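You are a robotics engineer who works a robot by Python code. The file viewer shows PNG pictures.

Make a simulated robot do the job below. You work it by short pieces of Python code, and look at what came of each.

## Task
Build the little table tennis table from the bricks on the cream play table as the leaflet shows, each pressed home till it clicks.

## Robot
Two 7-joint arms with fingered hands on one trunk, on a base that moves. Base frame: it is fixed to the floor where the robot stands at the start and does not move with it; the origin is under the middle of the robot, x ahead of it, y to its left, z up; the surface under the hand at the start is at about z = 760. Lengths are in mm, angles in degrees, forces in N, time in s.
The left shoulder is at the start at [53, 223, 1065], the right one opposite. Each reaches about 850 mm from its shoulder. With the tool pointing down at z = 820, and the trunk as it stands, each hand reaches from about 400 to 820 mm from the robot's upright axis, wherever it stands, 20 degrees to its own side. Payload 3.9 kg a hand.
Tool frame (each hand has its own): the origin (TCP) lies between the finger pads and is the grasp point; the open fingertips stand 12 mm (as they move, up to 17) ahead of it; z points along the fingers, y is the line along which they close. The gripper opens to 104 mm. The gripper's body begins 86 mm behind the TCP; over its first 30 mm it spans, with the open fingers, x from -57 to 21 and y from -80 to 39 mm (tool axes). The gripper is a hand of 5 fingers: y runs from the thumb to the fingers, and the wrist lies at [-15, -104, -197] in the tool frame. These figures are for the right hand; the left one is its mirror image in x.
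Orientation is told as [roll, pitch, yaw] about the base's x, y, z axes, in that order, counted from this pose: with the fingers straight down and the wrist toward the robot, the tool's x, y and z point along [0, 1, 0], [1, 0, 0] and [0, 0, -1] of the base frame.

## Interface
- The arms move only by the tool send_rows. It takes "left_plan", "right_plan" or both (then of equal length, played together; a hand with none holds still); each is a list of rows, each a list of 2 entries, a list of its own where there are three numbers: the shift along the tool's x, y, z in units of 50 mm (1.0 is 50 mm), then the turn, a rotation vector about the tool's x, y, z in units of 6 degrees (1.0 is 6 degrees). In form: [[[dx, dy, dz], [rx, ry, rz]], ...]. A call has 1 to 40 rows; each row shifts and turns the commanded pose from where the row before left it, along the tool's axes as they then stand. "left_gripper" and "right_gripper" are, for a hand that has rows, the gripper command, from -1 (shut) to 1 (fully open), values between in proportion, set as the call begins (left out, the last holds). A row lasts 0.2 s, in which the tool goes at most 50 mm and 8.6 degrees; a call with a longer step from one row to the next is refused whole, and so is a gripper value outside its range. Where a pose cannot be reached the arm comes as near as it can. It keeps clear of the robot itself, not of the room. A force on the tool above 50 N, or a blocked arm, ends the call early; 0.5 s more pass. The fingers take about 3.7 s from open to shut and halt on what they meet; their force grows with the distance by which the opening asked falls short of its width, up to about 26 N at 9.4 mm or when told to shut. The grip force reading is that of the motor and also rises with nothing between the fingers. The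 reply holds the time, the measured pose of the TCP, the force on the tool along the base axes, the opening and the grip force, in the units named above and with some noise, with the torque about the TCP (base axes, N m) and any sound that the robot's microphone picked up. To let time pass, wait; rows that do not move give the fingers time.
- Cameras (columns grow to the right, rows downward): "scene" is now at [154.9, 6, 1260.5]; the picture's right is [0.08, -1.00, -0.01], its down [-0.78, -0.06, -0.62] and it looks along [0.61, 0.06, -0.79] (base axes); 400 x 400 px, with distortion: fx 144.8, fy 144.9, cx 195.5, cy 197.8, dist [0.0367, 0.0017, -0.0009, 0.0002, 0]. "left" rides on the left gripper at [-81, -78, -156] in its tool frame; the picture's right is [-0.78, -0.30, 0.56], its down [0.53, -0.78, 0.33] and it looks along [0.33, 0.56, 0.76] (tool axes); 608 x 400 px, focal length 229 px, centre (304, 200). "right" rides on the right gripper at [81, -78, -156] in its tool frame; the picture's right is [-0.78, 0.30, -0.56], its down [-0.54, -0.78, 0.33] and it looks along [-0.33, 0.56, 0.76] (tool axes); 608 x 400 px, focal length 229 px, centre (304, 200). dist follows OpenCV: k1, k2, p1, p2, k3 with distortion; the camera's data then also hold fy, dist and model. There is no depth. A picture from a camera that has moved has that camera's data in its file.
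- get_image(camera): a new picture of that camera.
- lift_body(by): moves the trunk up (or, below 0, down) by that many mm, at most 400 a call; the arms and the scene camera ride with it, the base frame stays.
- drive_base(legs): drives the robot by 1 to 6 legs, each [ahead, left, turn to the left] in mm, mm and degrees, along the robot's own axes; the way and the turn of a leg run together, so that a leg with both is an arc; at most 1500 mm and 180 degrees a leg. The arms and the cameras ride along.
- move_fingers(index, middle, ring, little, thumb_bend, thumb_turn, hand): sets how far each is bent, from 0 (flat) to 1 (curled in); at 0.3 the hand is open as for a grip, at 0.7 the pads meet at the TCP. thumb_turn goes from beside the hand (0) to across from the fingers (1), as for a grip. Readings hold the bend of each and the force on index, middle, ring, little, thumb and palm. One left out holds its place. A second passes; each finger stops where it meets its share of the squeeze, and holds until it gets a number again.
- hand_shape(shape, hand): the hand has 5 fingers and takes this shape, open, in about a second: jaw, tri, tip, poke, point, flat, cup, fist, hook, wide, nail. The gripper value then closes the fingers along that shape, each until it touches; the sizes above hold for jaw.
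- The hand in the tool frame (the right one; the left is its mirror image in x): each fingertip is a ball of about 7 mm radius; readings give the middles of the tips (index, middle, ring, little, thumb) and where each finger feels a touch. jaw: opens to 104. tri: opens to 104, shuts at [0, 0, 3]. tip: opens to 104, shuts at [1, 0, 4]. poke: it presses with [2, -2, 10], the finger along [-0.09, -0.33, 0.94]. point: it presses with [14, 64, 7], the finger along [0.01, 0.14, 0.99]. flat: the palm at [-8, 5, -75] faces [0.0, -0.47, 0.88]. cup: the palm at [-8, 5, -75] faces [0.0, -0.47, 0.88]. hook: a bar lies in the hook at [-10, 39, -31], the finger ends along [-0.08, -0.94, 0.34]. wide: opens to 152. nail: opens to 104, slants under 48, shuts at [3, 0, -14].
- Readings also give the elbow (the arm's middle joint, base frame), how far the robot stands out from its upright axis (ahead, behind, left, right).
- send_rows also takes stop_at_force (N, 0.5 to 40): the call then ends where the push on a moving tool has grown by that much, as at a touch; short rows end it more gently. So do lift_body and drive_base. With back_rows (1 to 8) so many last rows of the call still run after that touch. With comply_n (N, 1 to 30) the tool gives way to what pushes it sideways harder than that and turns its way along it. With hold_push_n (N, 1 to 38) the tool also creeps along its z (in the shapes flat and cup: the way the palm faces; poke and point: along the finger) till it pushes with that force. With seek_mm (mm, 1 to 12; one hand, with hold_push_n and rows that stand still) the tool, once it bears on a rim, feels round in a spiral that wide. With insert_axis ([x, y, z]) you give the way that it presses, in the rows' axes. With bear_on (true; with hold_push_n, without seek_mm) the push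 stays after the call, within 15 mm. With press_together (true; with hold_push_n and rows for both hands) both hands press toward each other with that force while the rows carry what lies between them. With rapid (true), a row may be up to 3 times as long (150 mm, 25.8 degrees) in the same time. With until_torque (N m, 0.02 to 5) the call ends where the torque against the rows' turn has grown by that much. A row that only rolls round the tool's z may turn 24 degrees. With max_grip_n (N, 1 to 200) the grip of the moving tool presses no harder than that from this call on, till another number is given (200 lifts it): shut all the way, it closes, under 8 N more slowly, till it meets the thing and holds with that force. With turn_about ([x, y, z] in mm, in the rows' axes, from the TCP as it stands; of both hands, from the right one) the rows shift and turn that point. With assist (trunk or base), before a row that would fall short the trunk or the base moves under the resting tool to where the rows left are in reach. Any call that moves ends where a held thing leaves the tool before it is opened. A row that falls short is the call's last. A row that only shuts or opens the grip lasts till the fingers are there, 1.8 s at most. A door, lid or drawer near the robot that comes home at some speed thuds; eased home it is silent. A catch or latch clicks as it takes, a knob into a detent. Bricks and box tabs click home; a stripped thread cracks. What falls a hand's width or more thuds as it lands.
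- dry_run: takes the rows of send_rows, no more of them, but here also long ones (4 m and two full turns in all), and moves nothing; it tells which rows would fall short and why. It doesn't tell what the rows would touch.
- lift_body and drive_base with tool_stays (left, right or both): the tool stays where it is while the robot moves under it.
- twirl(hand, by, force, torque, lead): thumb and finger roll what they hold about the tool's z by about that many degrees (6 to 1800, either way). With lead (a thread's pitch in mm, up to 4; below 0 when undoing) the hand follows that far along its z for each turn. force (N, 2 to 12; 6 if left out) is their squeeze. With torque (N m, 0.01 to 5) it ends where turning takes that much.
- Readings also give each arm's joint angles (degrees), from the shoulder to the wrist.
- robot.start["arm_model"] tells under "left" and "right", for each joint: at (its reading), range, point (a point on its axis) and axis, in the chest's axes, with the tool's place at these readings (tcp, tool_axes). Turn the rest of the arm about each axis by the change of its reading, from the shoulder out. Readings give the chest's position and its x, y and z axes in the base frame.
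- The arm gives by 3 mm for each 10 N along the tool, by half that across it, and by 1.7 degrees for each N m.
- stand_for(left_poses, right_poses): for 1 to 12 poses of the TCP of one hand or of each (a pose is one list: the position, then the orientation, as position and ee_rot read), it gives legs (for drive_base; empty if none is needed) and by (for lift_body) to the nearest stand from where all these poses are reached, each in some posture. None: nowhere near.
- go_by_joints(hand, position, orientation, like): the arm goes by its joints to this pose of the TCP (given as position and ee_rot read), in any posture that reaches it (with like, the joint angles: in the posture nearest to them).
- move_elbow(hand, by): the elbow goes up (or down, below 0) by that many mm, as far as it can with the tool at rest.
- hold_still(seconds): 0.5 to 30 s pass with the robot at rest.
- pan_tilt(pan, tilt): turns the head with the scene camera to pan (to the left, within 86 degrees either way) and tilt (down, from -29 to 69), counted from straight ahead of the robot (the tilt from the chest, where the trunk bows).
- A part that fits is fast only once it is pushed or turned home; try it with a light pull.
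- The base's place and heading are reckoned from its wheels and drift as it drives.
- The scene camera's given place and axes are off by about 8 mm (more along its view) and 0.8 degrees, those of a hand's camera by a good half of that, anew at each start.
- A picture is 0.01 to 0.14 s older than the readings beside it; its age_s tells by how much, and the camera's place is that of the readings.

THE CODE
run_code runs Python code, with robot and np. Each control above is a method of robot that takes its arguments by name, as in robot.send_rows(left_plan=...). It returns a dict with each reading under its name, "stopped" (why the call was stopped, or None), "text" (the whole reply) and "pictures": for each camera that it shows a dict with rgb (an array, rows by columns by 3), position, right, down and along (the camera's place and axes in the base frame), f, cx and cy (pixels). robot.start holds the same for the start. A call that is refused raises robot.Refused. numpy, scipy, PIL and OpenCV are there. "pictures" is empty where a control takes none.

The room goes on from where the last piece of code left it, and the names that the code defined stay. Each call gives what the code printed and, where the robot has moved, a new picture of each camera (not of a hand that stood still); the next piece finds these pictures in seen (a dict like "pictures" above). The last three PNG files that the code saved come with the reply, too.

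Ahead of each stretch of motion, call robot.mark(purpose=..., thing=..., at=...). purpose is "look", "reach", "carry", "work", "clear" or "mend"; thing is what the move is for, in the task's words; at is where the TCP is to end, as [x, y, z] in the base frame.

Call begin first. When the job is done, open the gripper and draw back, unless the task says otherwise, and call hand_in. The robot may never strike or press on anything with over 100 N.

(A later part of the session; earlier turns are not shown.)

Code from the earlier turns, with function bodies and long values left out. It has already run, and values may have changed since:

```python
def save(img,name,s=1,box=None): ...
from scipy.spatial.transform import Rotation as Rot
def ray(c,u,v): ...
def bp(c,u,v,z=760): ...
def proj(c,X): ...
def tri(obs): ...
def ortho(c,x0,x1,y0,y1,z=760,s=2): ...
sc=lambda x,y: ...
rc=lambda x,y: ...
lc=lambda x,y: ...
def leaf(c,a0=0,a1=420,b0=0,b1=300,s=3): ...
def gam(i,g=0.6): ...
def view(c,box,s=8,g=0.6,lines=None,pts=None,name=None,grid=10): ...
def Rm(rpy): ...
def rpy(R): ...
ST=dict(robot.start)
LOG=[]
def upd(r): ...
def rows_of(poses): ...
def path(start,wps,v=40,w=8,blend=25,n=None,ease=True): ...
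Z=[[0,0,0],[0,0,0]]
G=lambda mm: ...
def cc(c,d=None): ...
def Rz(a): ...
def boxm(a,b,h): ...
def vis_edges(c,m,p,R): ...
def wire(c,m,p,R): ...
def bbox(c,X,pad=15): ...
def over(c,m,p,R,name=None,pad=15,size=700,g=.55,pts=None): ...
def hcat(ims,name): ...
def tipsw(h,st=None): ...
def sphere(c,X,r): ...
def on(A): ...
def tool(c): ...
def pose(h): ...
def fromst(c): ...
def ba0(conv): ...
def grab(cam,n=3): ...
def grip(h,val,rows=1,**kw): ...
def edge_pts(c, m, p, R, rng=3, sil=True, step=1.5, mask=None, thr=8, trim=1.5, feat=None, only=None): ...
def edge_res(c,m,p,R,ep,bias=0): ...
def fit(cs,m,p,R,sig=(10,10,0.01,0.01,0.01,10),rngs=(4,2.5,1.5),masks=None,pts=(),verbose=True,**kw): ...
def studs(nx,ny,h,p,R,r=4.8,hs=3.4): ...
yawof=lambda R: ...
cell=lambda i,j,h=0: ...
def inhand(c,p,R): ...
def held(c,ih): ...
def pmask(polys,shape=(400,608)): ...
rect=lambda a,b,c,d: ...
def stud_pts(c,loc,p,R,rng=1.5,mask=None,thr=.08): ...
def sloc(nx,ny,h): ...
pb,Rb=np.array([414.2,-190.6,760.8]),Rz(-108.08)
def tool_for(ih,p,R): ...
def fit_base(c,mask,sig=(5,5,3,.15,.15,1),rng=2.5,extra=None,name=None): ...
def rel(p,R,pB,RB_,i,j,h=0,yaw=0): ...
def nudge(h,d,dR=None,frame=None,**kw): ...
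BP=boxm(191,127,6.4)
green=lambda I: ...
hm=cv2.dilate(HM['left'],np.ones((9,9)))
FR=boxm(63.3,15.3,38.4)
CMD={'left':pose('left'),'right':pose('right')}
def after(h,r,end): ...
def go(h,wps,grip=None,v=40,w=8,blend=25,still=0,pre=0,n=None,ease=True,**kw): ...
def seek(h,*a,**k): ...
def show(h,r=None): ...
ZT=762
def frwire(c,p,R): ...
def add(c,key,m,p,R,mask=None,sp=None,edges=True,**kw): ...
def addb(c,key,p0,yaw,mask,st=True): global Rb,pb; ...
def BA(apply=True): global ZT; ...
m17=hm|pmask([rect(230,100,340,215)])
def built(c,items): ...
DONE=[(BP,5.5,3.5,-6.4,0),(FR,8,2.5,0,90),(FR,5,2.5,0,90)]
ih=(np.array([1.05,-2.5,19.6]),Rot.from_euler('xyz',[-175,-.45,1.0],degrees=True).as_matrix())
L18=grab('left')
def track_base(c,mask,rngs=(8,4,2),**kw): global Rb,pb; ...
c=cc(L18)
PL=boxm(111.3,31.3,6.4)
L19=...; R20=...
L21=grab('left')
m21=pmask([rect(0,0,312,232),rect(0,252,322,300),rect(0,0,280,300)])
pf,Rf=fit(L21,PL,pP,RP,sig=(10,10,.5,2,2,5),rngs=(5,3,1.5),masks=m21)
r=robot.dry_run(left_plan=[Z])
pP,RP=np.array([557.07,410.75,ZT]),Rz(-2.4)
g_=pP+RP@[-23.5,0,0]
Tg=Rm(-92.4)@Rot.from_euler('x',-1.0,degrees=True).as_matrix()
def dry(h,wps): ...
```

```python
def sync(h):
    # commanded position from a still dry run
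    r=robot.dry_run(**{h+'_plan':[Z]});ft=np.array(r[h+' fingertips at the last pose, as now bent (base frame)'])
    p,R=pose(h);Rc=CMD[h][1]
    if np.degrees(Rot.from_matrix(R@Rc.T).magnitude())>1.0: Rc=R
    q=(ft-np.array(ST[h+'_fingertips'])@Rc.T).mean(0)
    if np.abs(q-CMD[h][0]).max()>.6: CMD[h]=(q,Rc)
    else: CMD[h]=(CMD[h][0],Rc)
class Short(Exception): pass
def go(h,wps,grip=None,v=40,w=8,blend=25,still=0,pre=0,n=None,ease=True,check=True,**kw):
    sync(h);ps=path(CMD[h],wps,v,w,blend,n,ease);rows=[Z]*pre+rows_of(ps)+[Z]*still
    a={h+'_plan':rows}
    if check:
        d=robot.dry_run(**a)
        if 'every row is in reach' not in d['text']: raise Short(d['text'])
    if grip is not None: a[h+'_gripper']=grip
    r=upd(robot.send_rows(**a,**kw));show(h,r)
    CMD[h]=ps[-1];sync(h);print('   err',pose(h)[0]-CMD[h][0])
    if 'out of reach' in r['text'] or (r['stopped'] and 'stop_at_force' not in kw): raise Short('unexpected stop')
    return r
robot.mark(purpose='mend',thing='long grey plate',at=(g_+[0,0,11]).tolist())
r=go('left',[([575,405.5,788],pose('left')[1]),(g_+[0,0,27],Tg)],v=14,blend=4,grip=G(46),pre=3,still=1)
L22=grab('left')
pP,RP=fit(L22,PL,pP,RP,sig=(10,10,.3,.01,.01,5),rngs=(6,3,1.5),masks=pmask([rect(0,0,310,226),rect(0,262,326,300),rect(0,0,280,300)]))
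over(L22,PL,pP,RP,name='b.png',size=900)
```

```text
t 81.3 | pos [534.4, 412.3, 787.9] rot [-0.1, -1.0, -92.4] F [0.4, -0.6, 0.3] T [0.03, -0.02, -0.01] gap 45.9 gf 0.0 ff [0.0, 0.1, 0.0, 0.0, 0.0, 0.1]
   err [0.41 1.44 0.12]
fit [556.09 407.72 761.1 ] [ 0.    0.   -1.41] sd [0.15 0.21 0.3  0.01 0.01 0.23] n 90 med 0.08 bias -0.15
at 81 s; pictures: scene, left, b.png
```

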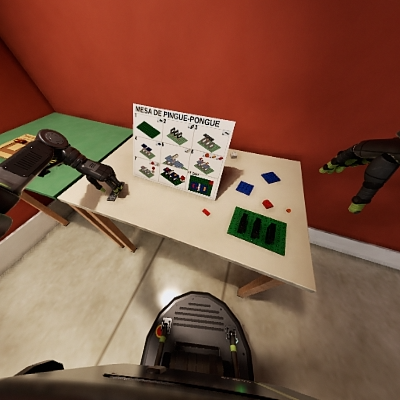

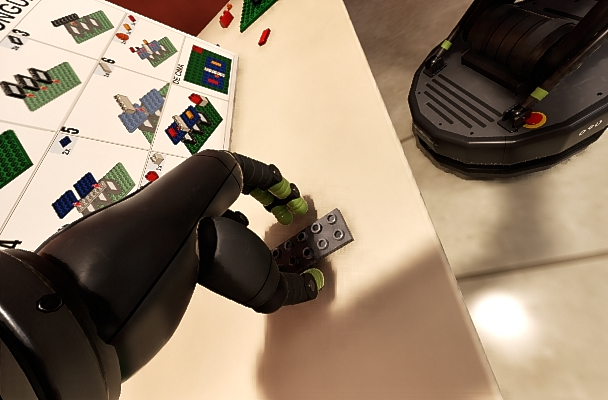

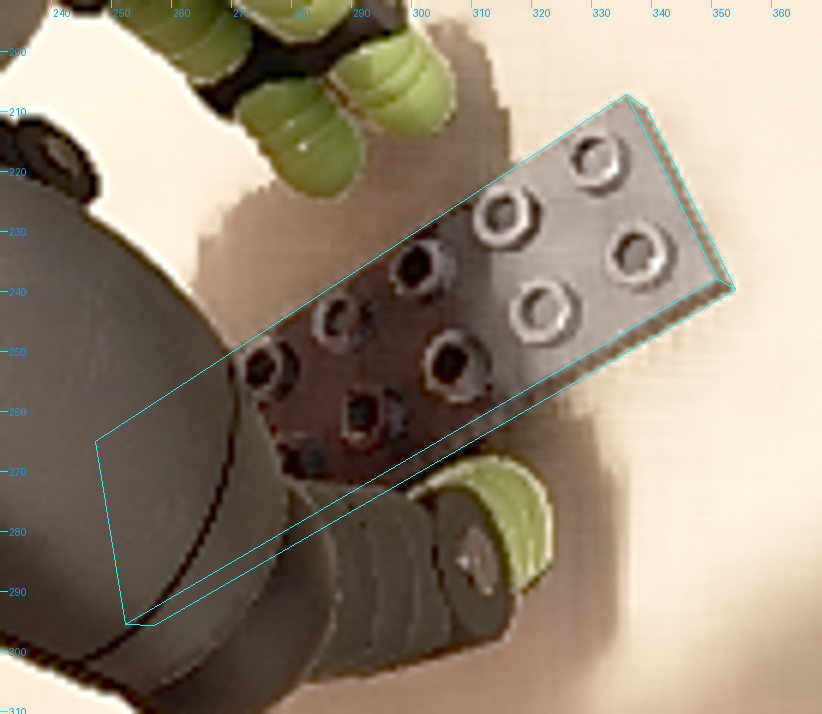

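```python
g_=pP+RP@[-23.5,0,0];Tg=Rm(-91.4)@Rot.from_euler('x',-1.0,degrees=True).as_matrix()
robot.mark(purpose='reach',thing='long grey plate',at=(g_+[0,0,11]).tolist())
r=go('left',[(g_+[0,0,17],Tg),(g_+[0,0,7],Tg)],v=4,blend=1,stop_at_force=2)
if r['left_position'][2]<775:
    r=grip('left',-1,max_grip_n=18)
    L23=grab('left')
    m21=pmask([rect(0,0,312,230),rect(0,256,322,300),rect(0,0,280,300)])
    pf,Rf=fit(L23,PL,pP,RP,sig=(10,10,.5,2,2,5),rngs=(5,3,1.5),masks=m21)
    over(L23,PL,pf,Rf,name='b.png',size=1000)
```

```text
t 83.2 | pos [533.2, 410.4, 772.6] rot [-0.2, -0.6, -91.2] F [-0.4, -0.2, 0.4] T [0.03, 0.0, 0.01] gap 46.0 gf 0.0 ff [0.1, 0.1, 0.0, 0.1, 0.7, 0.0]
   >> stopped in row 7 (left hand): the force on the tool changed by as much as was asked; the commanded pose now lies on the row's line, as far along as the tool got
   err [0.45 1.95 0.42]
t 84.9 | pos [532.4, 411.0, 773.9] rot [-0.1, -0.7, -91.2] F [0.2, 0.1, 4.1] T [-0.02, -0.02, -0.03] gap 24.1 gf 5.1 ff [1.4, 2.7, 0.0, 0.0, 4.7, 0.1]
   tips [[-8.4, 16.2, 4.4], [8.7, 17.1, 3.7], [0.3, -21.7, 2.7]]
fit [555.12 407.67 761.05] [ 1.85  1.56 -1.34] sd [0.66 0.57 0.5  1.61 1.76 0.83] n 39 med 0.32 bias -0.15
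at 85 s; pictures: scene, left, b.png
```

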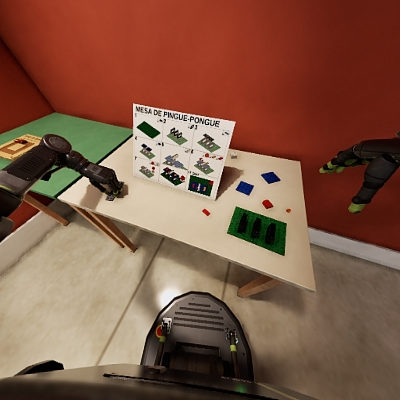

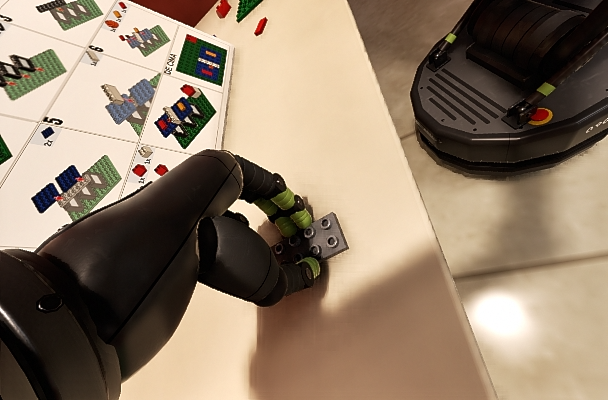

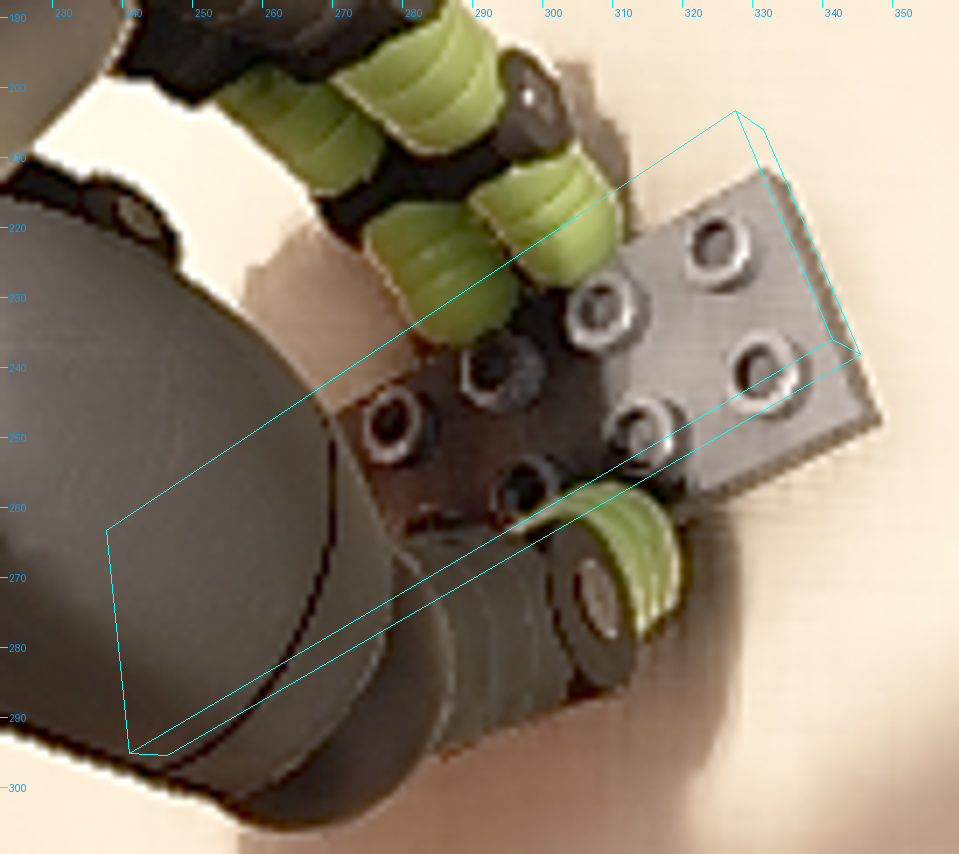

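```python
sl=lambda i,j:np.array([(i-3)*16,(j-.5)*16,9.8])
pts=[(0,sl(0,0),(324.4,222.7)),(0,sl(0,1),(331.5,240.6)),(0,sl(1,0),(308,232)),(0,sl(1,1),(313.7,249.9)),(0,sl(3,0),(278.3,248.3)),(0,4,(331.7,211.2)),(0,3,(348.6,247.6))]
pf,Rf=fit(L23,PL,pP,RP,sig=(10,10,1,4,4,5),rngs=(1.5,),masks=m21,pts=pts)
print((tipsw('left')[[0,1,4]]-pf)@Rf)
c=cc(L23);view(c,(255,195,360,300),10,g=.5,lines=wire(c,PL,pf,Rf)+studs(7,2,6.4,pf,Rf)[:8]+[sphere(c,X,7) for X in tipsw('left')[[0,1,4]]],name='a.png')
print(LOG[-1]['text'])
```

```text
fit [556.22 412.92 761.2 ] [ 0.23 -0.82 -3.29] sd [0.39 0.41 0.69 0.91 0.75 0.38] n 70 med 0.07 bias -0.01
[[-31.35 -19.8    9.04]
 [-14.22 -20.07   9.48]
 [-24.02  18.41  10.01]]
time_s: 84.9
left_position: [532.4, 411.0, 773.9]
left_ee_rot: [-0.1, -0.7, -91.2]
left_ft_force: [0.2, 0.1, 4.1]
left_mean force: [0.23, 0.24, 2.16]
left_ft_torque: [-0.02, -0.02, -0.03]
left_finger_gap: 24.1
left_gripper_force: 5.1
left_shape: tri
left_bend: [0.63, 0.62, 0.97, 0.98, 0.59, 1.0]
left_finger forces: [1.4, 2.7, 0.0, 0.0, 4.7, 0.1]
left_fingertips: [[-8.4, 16.2, 4.4], [8.7, 17.1, 3.7], [24.2, -6.3, -57.9], [36.2, -8.5, -65.5], [0.3, -21.7, 2.7]]
left_touch: [[-7.9, 12.2, 7.5], [8.5, 12.9, 8.2], -, -, [-0.5, -17.2, 6.1]]
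left_joint angles: [74.5, 52.6, -61.6, 51.3, 110.8, -91.9, -95.9]
left_elbow: [250.5, 473.8, 987.0]
right_position: [411.4, -292.6, 1006.4]
right_ee_rot: [0.1, 0.1, 0.0]
right_ft_force: [0.5, 0.3, -0.1]
right_mean force: [-0.13, -0.14, -0.18]
right_ft_torque: [-0.03, -0.01, 0.01]
right_finger_gap: 103.7
right_gripper_force: 0.0
right_shape: jaw
right_bend: [0.3, 0.3, 0.3, 0.3, 0.3, 0.97]
right_finger forces: [0.1, 0.0, 0.0, 0.1, 0.1, 0.1]
right_fingertips: [[5.3, 57.5, 3.0], [-11.2, 58.8, 4.6], [-27.9, 59.3, 0.2], [-43.4, 56.6, -18.4], [0.2, -58.9, 1.6]]
right_joint angles: [7.2, 121.5, 17.5, 130.5, 94.3, -55.8, 54.4]
right_elbow: [74.9, -497.9, 1245.8]
left joints allow a turn about the tool's z of: [70.0, -250.0]
trunk travel left (down, up): [-188.0, 203.0]
robot x, y, heading: [-1.6, 2.5, -0.3]
stands out: [595.0, 419.0, 570.0, 579.0]
chest position: [13.3, 1.0, 1070.8]
chest axes: [[0.989, 0.0, -0.1478], [0.0, 1.0, -0.0001], [0.1478, 0.0001, 0.989]]
head pan, tilt: [4.9, 43.3]
at 85 s; pictures: a.png
```

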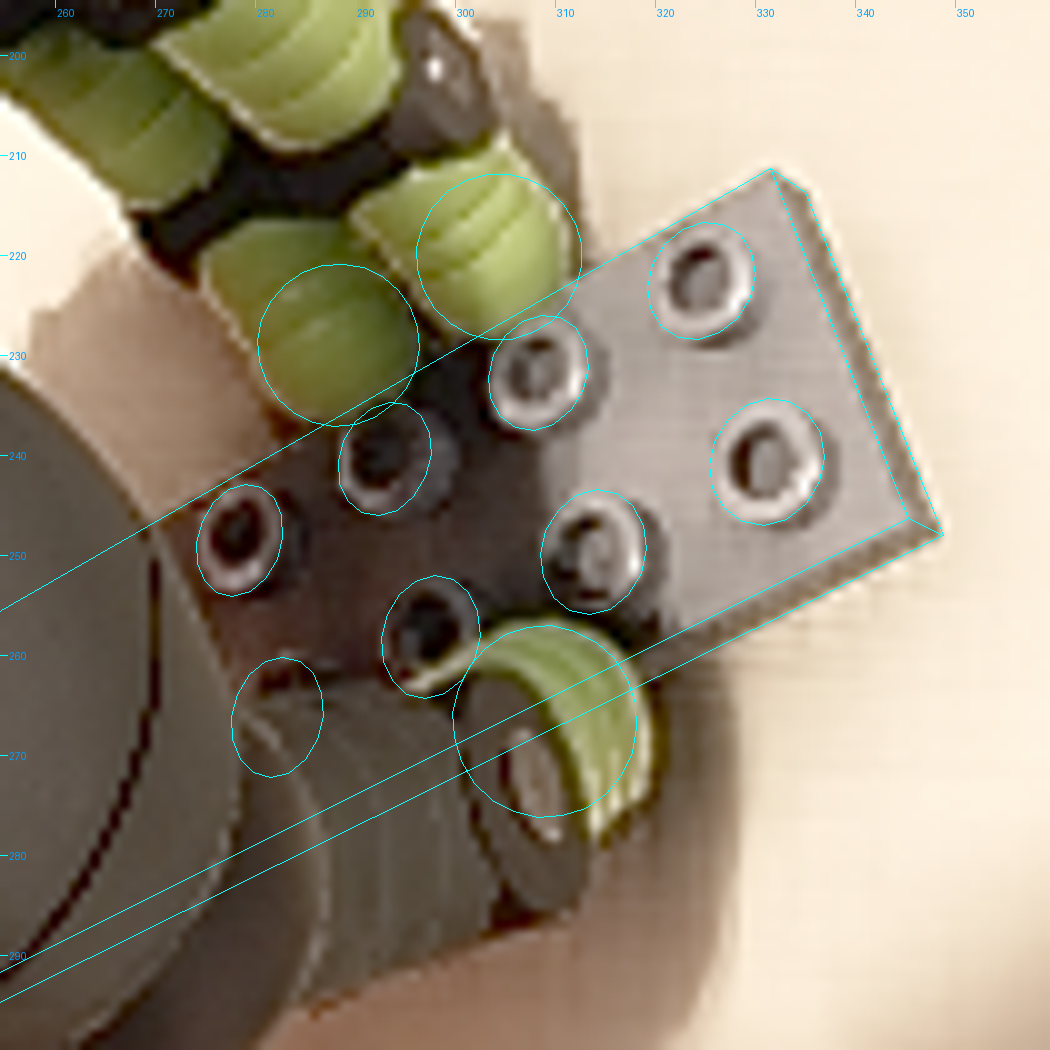

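```python
def touch(h): print('   touch',[t for t in ST['text'].split('\n') if t.startswith(h+'_touch')])
r=seek('left',12,0,rows=4);touch('left')
```

```text
t 85.9 | pos [532.7, 410.0, 773.5] rot [0.1, -0.7, -91.2] F [0.0, 1.7, 11.0] T [0.07, -0.01, -0.04] gap 23.9 gf 5.2 ff [2.9, 4.0, 0.0, 0.1, 9.6, 0.0]
   tips [[-8.4, 16.2, 4.4], [8.7, 17.1, 3.7], [0.3, -21.7, 2.7]]
   touch ['left_touch: [[-7.5, 11.9, 6.5], [8.6, 13.1, 6.8], -, -, [0.2, -17.5, 6.7]]']
at 86 s; pictures: scene
```

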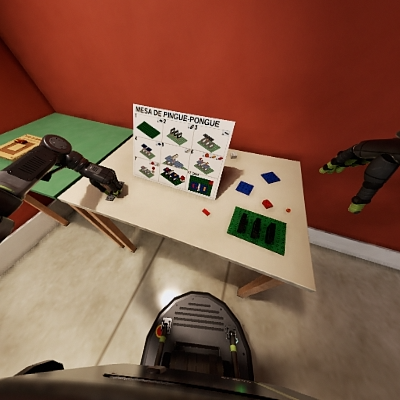

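```python
robot.mark(purpose='mend',thing='long grey plate',at=[533,410,772])
r=seek('left',8,0,rows=4,left_gripper=G(40));touch('left')
r=seek('left',8,0,rows=6,left_gripper=-1,max_grip_n=14);touch('left')
```

```text
t 88.1 | pos [532.3, 407.7, 771.9] rot [-0.1, -0.6, -91.3] F [-0.9, -1.4, 5.8] T [0.14, 0.03, 0.03] gap 38.1 gf 0.0 ff [0.0, 0.1, 0.1, 0.1, 5.8, 0.0]
   tips [[-8.0, 26.8, 4.5], [8.7, 27.1, 3.8], [0.3, -25.3, 2.8]]
   touch ['left_touch: [-, -, -, -, [-4.5, -27.9, 11.7]]']
t 90.0 | pos [531.9, 410.7, 771.4] rot [0.0, -0.6, -91.2] F [0.3, 0.8, 7.5] T [0.08, -0.01, -0.02] gap 24.6 gf 5.3 ff [4.1, 2.6, 0.0, 0.0, 8.0, 0.0]
   tips [[-8.6, 17.3, 4.4], [9.3, 18.0, 3.9], [0.3, -23.3, 3.3]]
   touch ['left_touch: [[-9.3, 12.5, 6.7], [8.9, 12.5, 4.9], -, -, [-0.3, -20.8, 6.9]]']
at 90 s; pictures: scene
```

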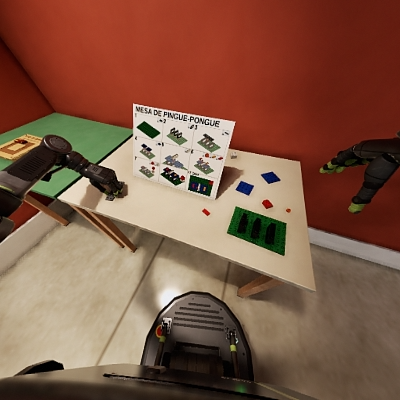

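```python
robot.mark(purpose='carry',thing='long grey plate',at=cell(6.5,2.5,38.4+10.5).tolist())
t,T=pose('left')
r=go('left',[(t+[-2,-3,30],T)],v=10,still=1);touch('left');print(r['left_fingertips'])
L24=grab('left')
ih=(np.array([23.5,-2.5,10.3]),inhand(L23,pf,Rf)[1])
pf,Rf=fit(L24,PL,*held(L24,ih),sig=(3,3,1,3,3,3),rngs=(4,2,1.5),masks=m21)
c=cc(L24);view(c,(255,195,360,300),10,g=.5,lines=wire(c,PL,pf,Rf)+studs(7,2,6.4,pf,Rf)[:8],name='a.png')
```

```text
t 91.1 | pos [530.8, 407.7, 796.1] rot [-0.2, -0.6, -91.2] F [0.1, 0.1, 0.6] T [0.0, 0.01, -0.01] gap 14.1 gf 0.0 ff [0.0, 0.1, 0.0, 0.0, 0.0, 0.1]
   >> stopped in row 5 (left hand): the held thing left the tool; the commanded pose is now the measured one
   err [ 0.68 -1.29  0.63]
Traceback (most recent call last):
  File "code44", line 4, in <module>
    r=go('left',[(t+[-2,-3,30],T)],v=10,still=1);touch('left');print(r['left_fingertips'])
  File "code39", line 20, in go
    if 'out of reach' in r['text'] or (r['stopped'] and 'stop_at_force' not in kw): raise Short('unexpected stop')
                                                                                    ^^^^^^^^^^^^^^^^^^^^^^^^^^^^^^
Short: unexpected stop
at 91 s; pictures: scene, left
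```

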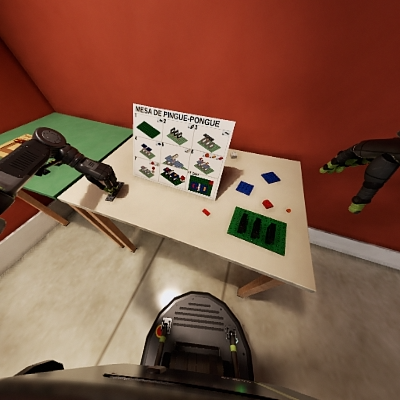

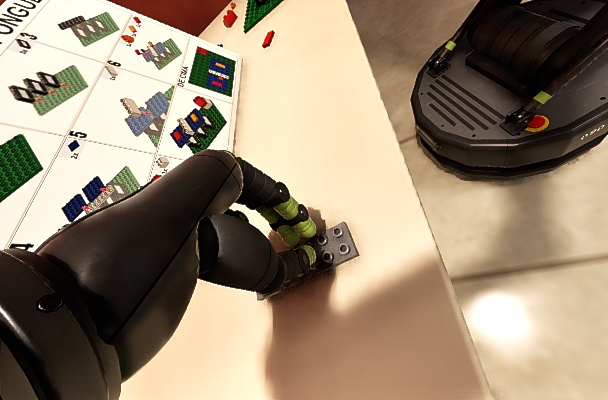

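```python
robot.mark(purpose='mend',thing='long grey plate',at=[540,410,772])
r=upd(robot.hand_shape(shape='nail',hand='left'));show('left');print(r['left_fingertips'],r['left_bend'])
L25=grab('left')
r=grip('left',G(42),max_grip_n=200);print(r['left_fingertips'],r['left_bend'])
L26=grab('left')
pP,RP=fit(L25,PL,[556,412,ZT],Rz(-3),sig=(10,10,.3,.01,.01,5),rngs=(7,4,2,1.5),masks=pmask([rect(0,0,305,212),rect(0,285,335,340),rect(0,0,275,330)]))
c=cc(L26)
hcat([over(L25,PL,pP,RP,size=700),view(c,(240,170,360,310),7,g=.5,lines=[sphere(c,X,7) for X in tipsw('left')[[0,1,4]]])],'a.png')
```

```text
t 92.4 | pos [530.6, 408.1, 796.0] rot [-0.2, -0.7, -91.2] F [-0.1, 0.0, 0.3] T [0.01, 0.03, 0.0] gap 98.9 gf 0.1 ff [0.0, 0.0, 0.0, 0.0, 0.0, 0.0]
[[-1.8, 57.4, 3.2], [9.3, -6.0, -46.8], [24.8, -7.3, -55.3], [35.8, -8.0, -62.2], [0.0, -57.8, 2.0]] [0.32, 0.92, 0.95, 0.96, 0.32, 0.97]
t 93.9 | pos [530.7, 408.0, 795.9] rot [-0.2, -0.7, -91.2] F [-0.2, -0.8, 0.5] T [-0.03, 0.01, 0.03] gap 42.6 gf 0.1 ff [0.0, 0.0, 0.0, 0.1, 0.1, 0.0]
   tips [[-1.2, 27.9, -13.5], [8.6, -4.3, -46.9], [-0.5, -29.5, -15.7]]
[[-1.2, 27.9, -13.5], [8.6, -4.3, -46.9], [24.8, -7.3, -55.3], [37.2, -7.8, -62.1], [-0.5, -29.5, -15.7]] [0.63, 0.93, 0.95, 0.96, 0.42, 1.0]
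fit [555.41 410.42 761.11] [ 0.    0.   -4.14] sd [0.15 0.16 0.3  0.01 0.01 0.17] n 112 med 0.09 bias -0.10
at 94 s; pictures: scene, left, a.png
```

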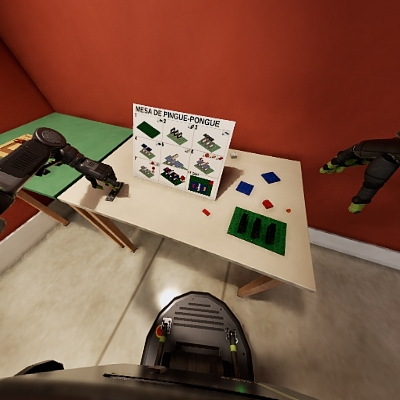

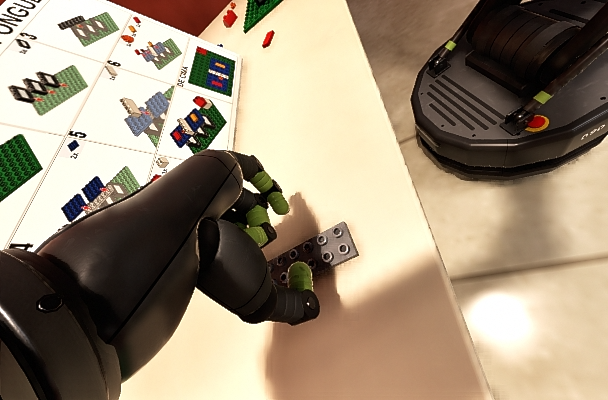

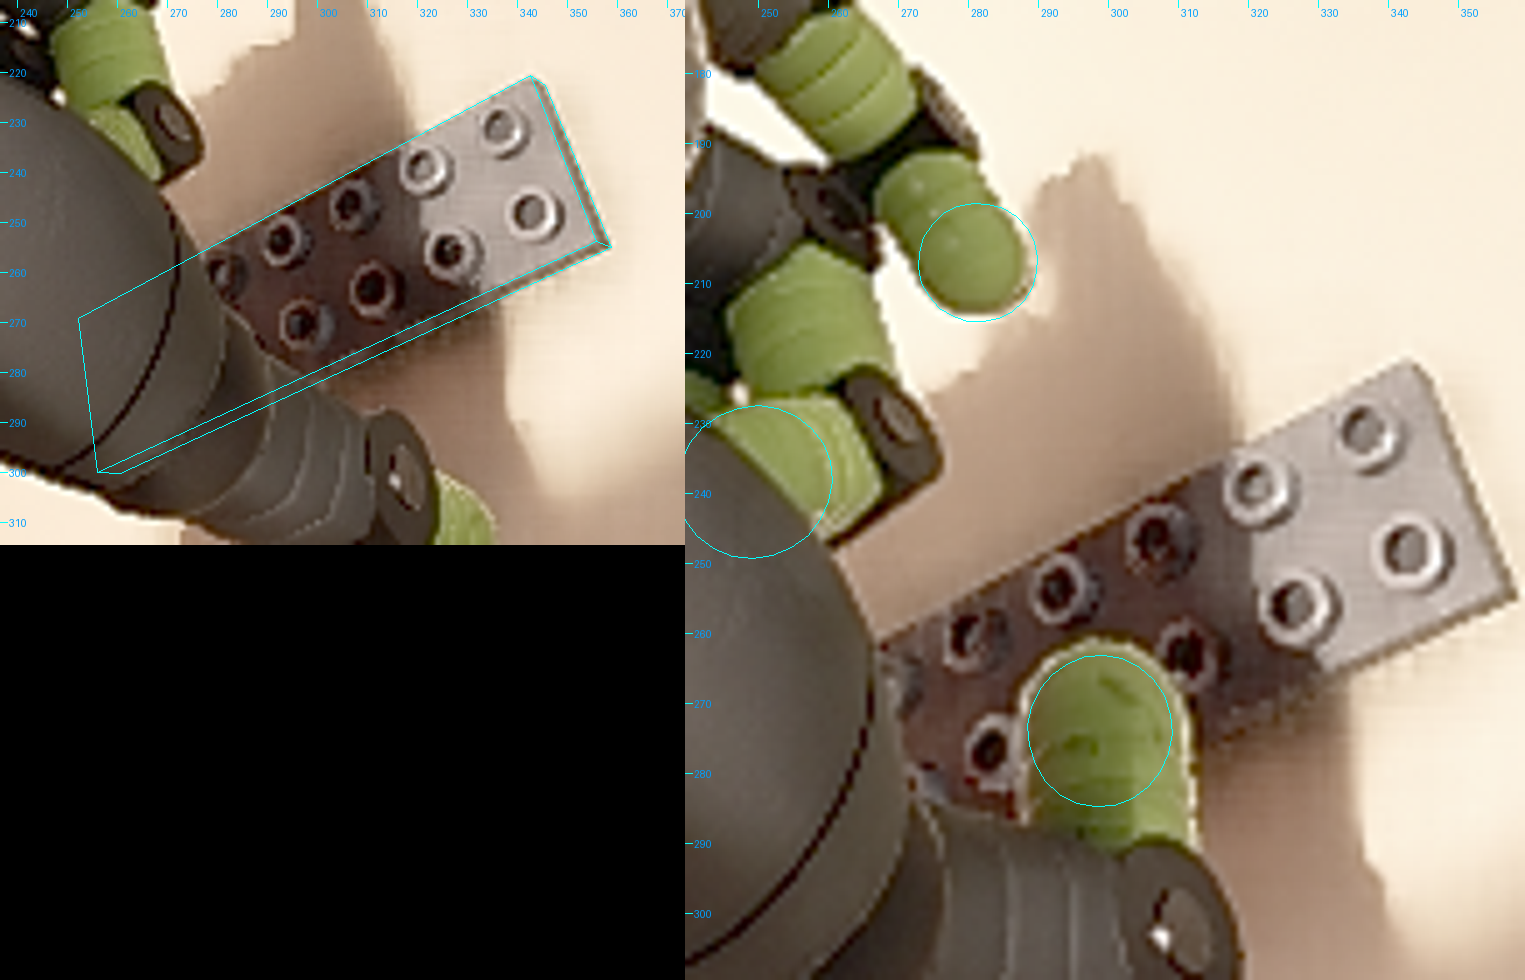

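```python
def mid(h,i=0): 
    f=np.array(ST[h+'_fingertips']);return (f[i]+f[4])/2
Tg=Rm(-94.14);g_=pP+RP@[-16,0,0]-Tg@[-1,0,0]
robot.mark(purpose='reach',thing='long grey plate',at=(g_+[0,0,-6]).tolist())
r=go('left',[(g_+[0,0,0],Tg),(g_+[0,0,-12],Tg)],v=5,blend=1,stop_at_force=2.5);touch('left')
r=seek('left',3,0,rows=8,left_gripper=-1,max_grip_n=7);touch('left')
L27=grab('left')
view(L27,(250,185,360,310),8,g=.5,name='a.png')
```

```text
t 96.8 | pos [540.1, 411.2, 754.4] rot [-0.3, 0.2, -94.1] F [0.2, -0.4, 0.4] T [-0.03, 0.03, 0.0] gap 41.9 gf 0.1 ff [0.5, 0.0, 0.0, 0.1, 0.1, 0.0]
   >> stopped in row 11 (left hand): the force on the tool changed by as much as was asked; the commanded pose now lies on the row's line, as far along as the tool got
   err [-0.61 -0.3   0.46]
   touch ['left_touch: [[-4.8, 25.2, -5.5], -, -, -, -]']
t 99.7 | pos [539.9, 411.0, 754.0] rot [-0.3, 0.3, -94.0] F [0.1, -0.6, 2.2] T [0.0, -0.04, 0.03] gap 26.8 gf 7.0 ff [7.3, 0.0, 0.0, 0.0, 8.2, 0.0]
   tips [[-2.0, 19.5, -14.0], [7.7, -2.5, -59.6], [-1.9, -21.7, -15.0]]
   touch ['left_touch: [[0.0, 15.4, -10.4], -, -, -, [0.2, -16.6, -10.4]]']
at 100 s; pictures: scene, left, a.png
```

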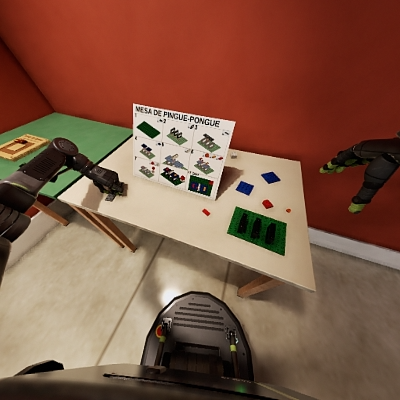

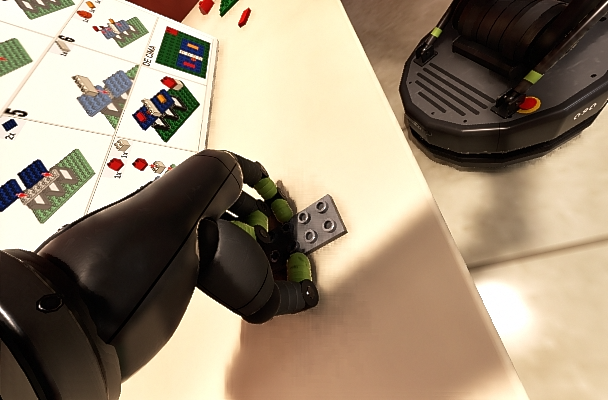

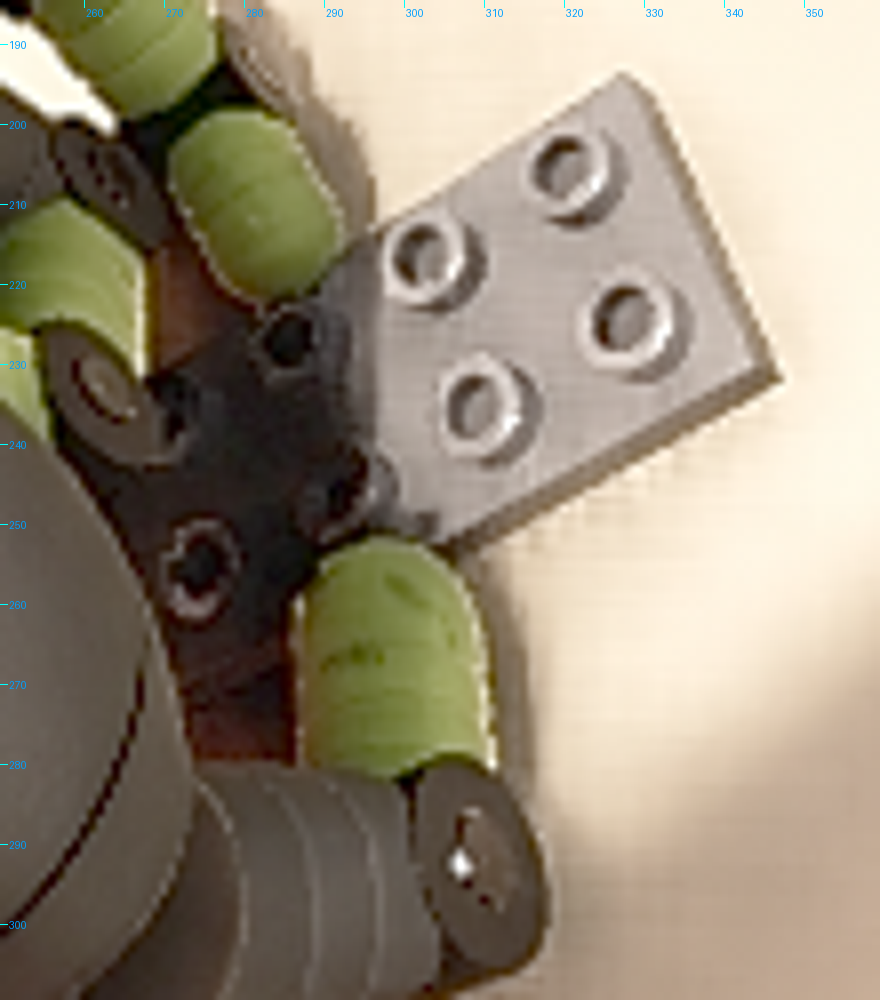

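```python
track_base(L19,hm|pmask([rect(230,100,340,215),rect(0,250,326,312)]));print(pb)
fit(R20,BP,pb,Rb,rngs=(4,2))
t,T=pose('left');tg=cell(5,2.5,38.4+22-7)+Rb@[15,0,0]
r=go('left',[(t+[0,0,24],T)],v=8,ease=False);touch('left')
r=go('left',[(t+[-25,-70,65],-85),(tg+[15,90,8],-25),(tg,yawof(Rb)+90)],v=40,w=6,blend=40,still=1);touch('left');print(r['left_fingertips'])
L28=grab('left');R28=grab('right')
c=cc(L28);view(c,(230,130,450,360),5,g=.5,lines=built(c,DONE),name='a.png')
```

```text
fit [ 421.   -190.92  761.12] [   0.     -0.   -109.49] sd [0.22 0.33 0.3  0.01 0.01 0.09] n 130 med 0.11 bias -0.05
[ 421.   -190.92  761.12]
fit [ 419.92 -193.39  761.12] [   0.      0.   -109.48] sd [0.05 0.07 0.01 0.01 0.01 0.05] n 298 med 0.09 bias -0.32
t 100.9 | pos [538.7, 413.2, 777.4] rot [-0.3, 0.2, -94.1] F [0.2, -0.7, 0.7] T [0.01, 0.0, 0.01] gap 26.5 gf 6.3 ff [6.1, 0.0, 0.0, 0.0, 6.1, 0.0]
   err [-1.2  2.2 -0.6]
   touch ['left_touch: [[0.1, 15.2, -9.3], -, -, -, [-0.1, -17.4, -9.3]]']
t 104.8 | pos [402.6, -189.6, 823.5] rot [-0.2, -0.3, -19.7] F [-0.1, 0.2, -1.3] T [0.01, 0.01, 0.02] gap 26.5 gf 7.3 ff [6.3, 0.0, 0.0, 0.1, 6.3, 0.1]
   err [ 0.23  1.59 -0.36]
   touch ['left_touch: [[1.3, 14.9, -8.7], -, -, -, [-0.2, -17.4, -8.2]]']
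[[-2.0, 19.5, -14.0], [7.7, -2.5, -59.6], [25.0, -5.6, -64.9], [36.7, -5.3, -71.2], [-1.9, -21.7, -15.0]]
at 105 s; pictures: scene, left, a.png
```

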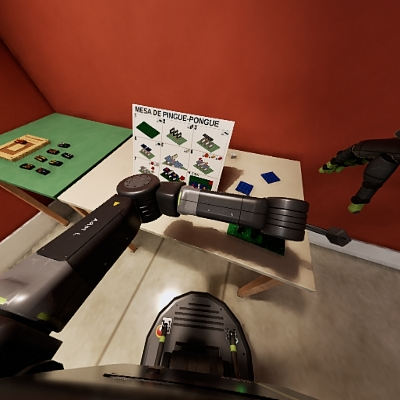

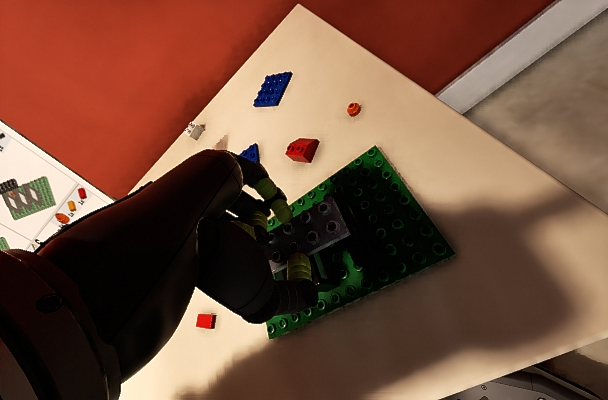

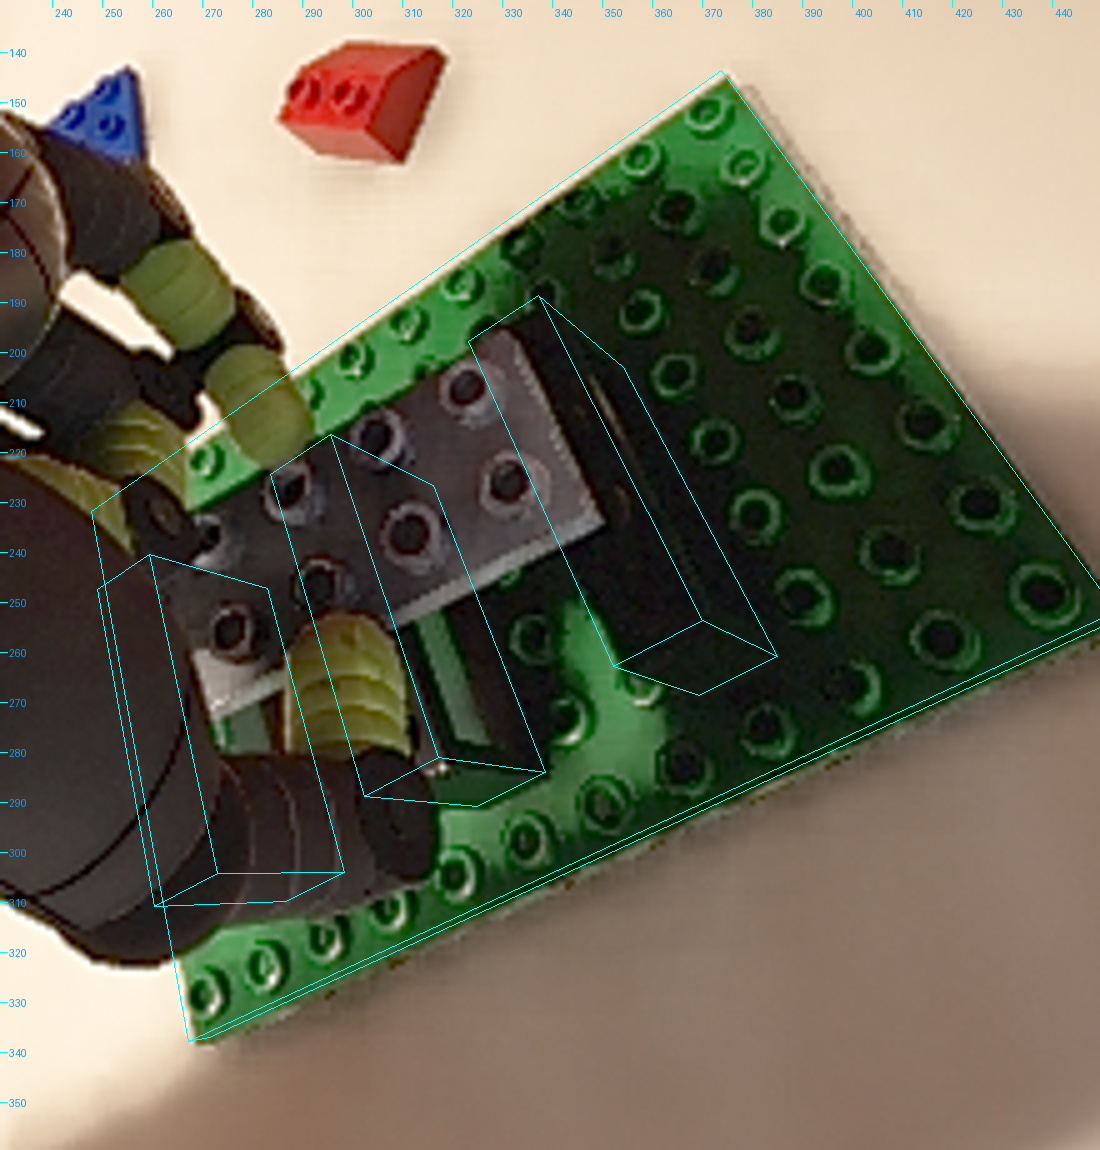

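```python
hn=pmask([[(0,140),(250,140),(296,200),(296,240),(322,280),(322,310),(270,328),(130,400),(0,400)]])
track_base(L28,hn)
def refine_studs(c,m,loc,p,R,sig,mask,emask,thr=.08,rng=2.5):
    p0,R0_=p,R
    p,R=fit(c,m,p0,R0_,sig=sig,rngs=(4,2,1.5),masks=emask,verbose=False)
    sp=stud_pts(c,loc,p,R,rng=rng,mask=mask,thr=thr);print('studs',len(sp))
    return fit(c,m,p0,R0_,sig=sig,rngs=(1.5,1.2),masks=emask,pts=[(0,X,uv) for X,uv,s in sp])
em=pmask([rect(0,0,294,226),rect(283,249,313,330),rect(0,0,270,330)])
sm=pmask([rect(0,0,272,245),rect(283,252,313,330),rect(0,0,268,330)])
p27,R27=refine_studs(L27,PL,sloc(7,2,9.8),pP,RP,(3,3,1,3,3,3),sm,em);ih=inhand(L27,p27,R27);print(ih[0],Rot.from_matrix(ih[1]).as_euler('xyz',degrees=True))
pf,Rf=refine_studs(L28,PL,sloc(7,2,9.8),*held(L28,ih),(3,3,1.5,3,3,3),sm,em);ih=inhand(L28,pf,Rf);print(ih[0],Rot.from_matrix(ih[1]).as_euler('xyz',degrees=True))
c=cc(L28);view(c,(250,180,390,300),8,g=.45,lines=wire(c,PL,pf,Rf)+studs(7,2,6.4,pf,Rf)[:8]+built(c,DONE[1:2]),name='a.png')
```

```text
fit [ 419.49 -191.47  760.94] [  -0.     0.  -109.4] sd [0.12 0.05 0.27 0.01 0.01 0.04] n 292 med 0.10 bias -0.74
studs 7
fit [554.34 410.78 761.04] [ 0.68 -0.47 -4.6 ] sd [0.32 0.33 0.56 0.66 0.63 0.33] n 89 med 0.05 bias 0.07
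[14.39 -0.82 -7.11] [-179.61    0.77    0.6 ]
studs 7
fit [ 405.1  -176.18  832.54] [-2.44 -4.33 69.43] sd [0.4  0.22 0.61 0.72 0.67 0.32] n 92 med 0.09 bias -0.17
[13.45 -2.12 -9.09] [177.86   4.52   0.89]
at 105 s; pictures: a.png
```

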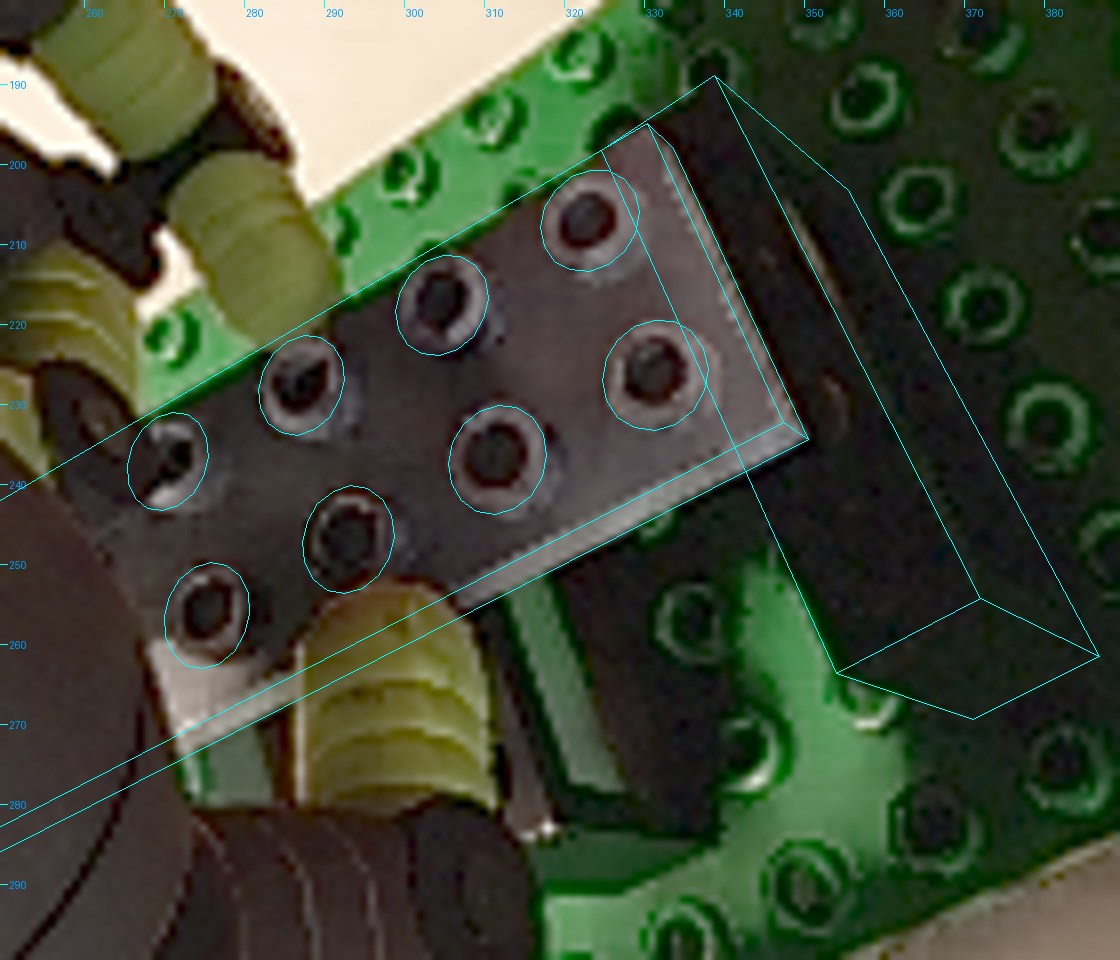

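```python
Rt=Rb@Rz(180)
r=go('left',[tool_for(ih,cell(5,2.5,38.4+8),Rt),tool_for(ih,cell(5,2.5,38.4-3),Rt)],v=4.5,w=4,blend=1,stop_at_force=2.5);touch('left')
L29=grab('left');track_base(L29,hn)
pf,Rf=refine_studs(L29,PL,sloc(7,2,9.8),*held(L29,ih),(3,3,1.5,3,3,3),sm,em)
rel(pf,Rf,pb,Rb,5,2.5,38.4,yaw=180)
c=cc(L29);view(c,(250,170,390,300),8,g=.45,lines=wire(c,PL,cell(5,2.5,38.4),Rt)+studs(7,2,6.4,cell(5,2.5,38.4),Rt)[:8]+built(c,DONE[1:2]),name='a.png')
```

```text
t 106.7 | pos [403.0, -194.2, 802.4] rot [-4.6, 2.1, -18.7] F [0.7, -0.4, 0.7] T [-0.01, -0.01, 0.01] gap 26.5 gf 7.2 ff [6.4, 0.1, 0.1, 0.0, 6.5, 0.0]
   >> stopped in row 7 (left hand): the force on the tool changed by as much as was asked; the commanded pose now lies on the row's line, as far along as the tool got
   err [-1.1  -1.43 -0.73]
   touch ['left_touch: [[1.2, 15.6, -10.2], -, -, -, [0.4, -17.2, -9.1]]']
fit [ 419.45 -192.86  760.88] [  -0.      0.   -109.35] sd [0.12 0.05 0.28 0.01 0.01 0.03] n 295 med 0.09 bias -0.74
studs 7
fit [ 406.36 -179.92  810.47] [-1.58 -0.87 70.85] sd [0.38 0.21 0.65 0.78 0.74 0.3 ] n 88 med 0.08 bias -0.22
rel (u,v,h) [ 0.12 -0.64  4.79] ang [1.58 0.87 0.2 ]
at 107 s; pictures: scene, left, a.png
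```

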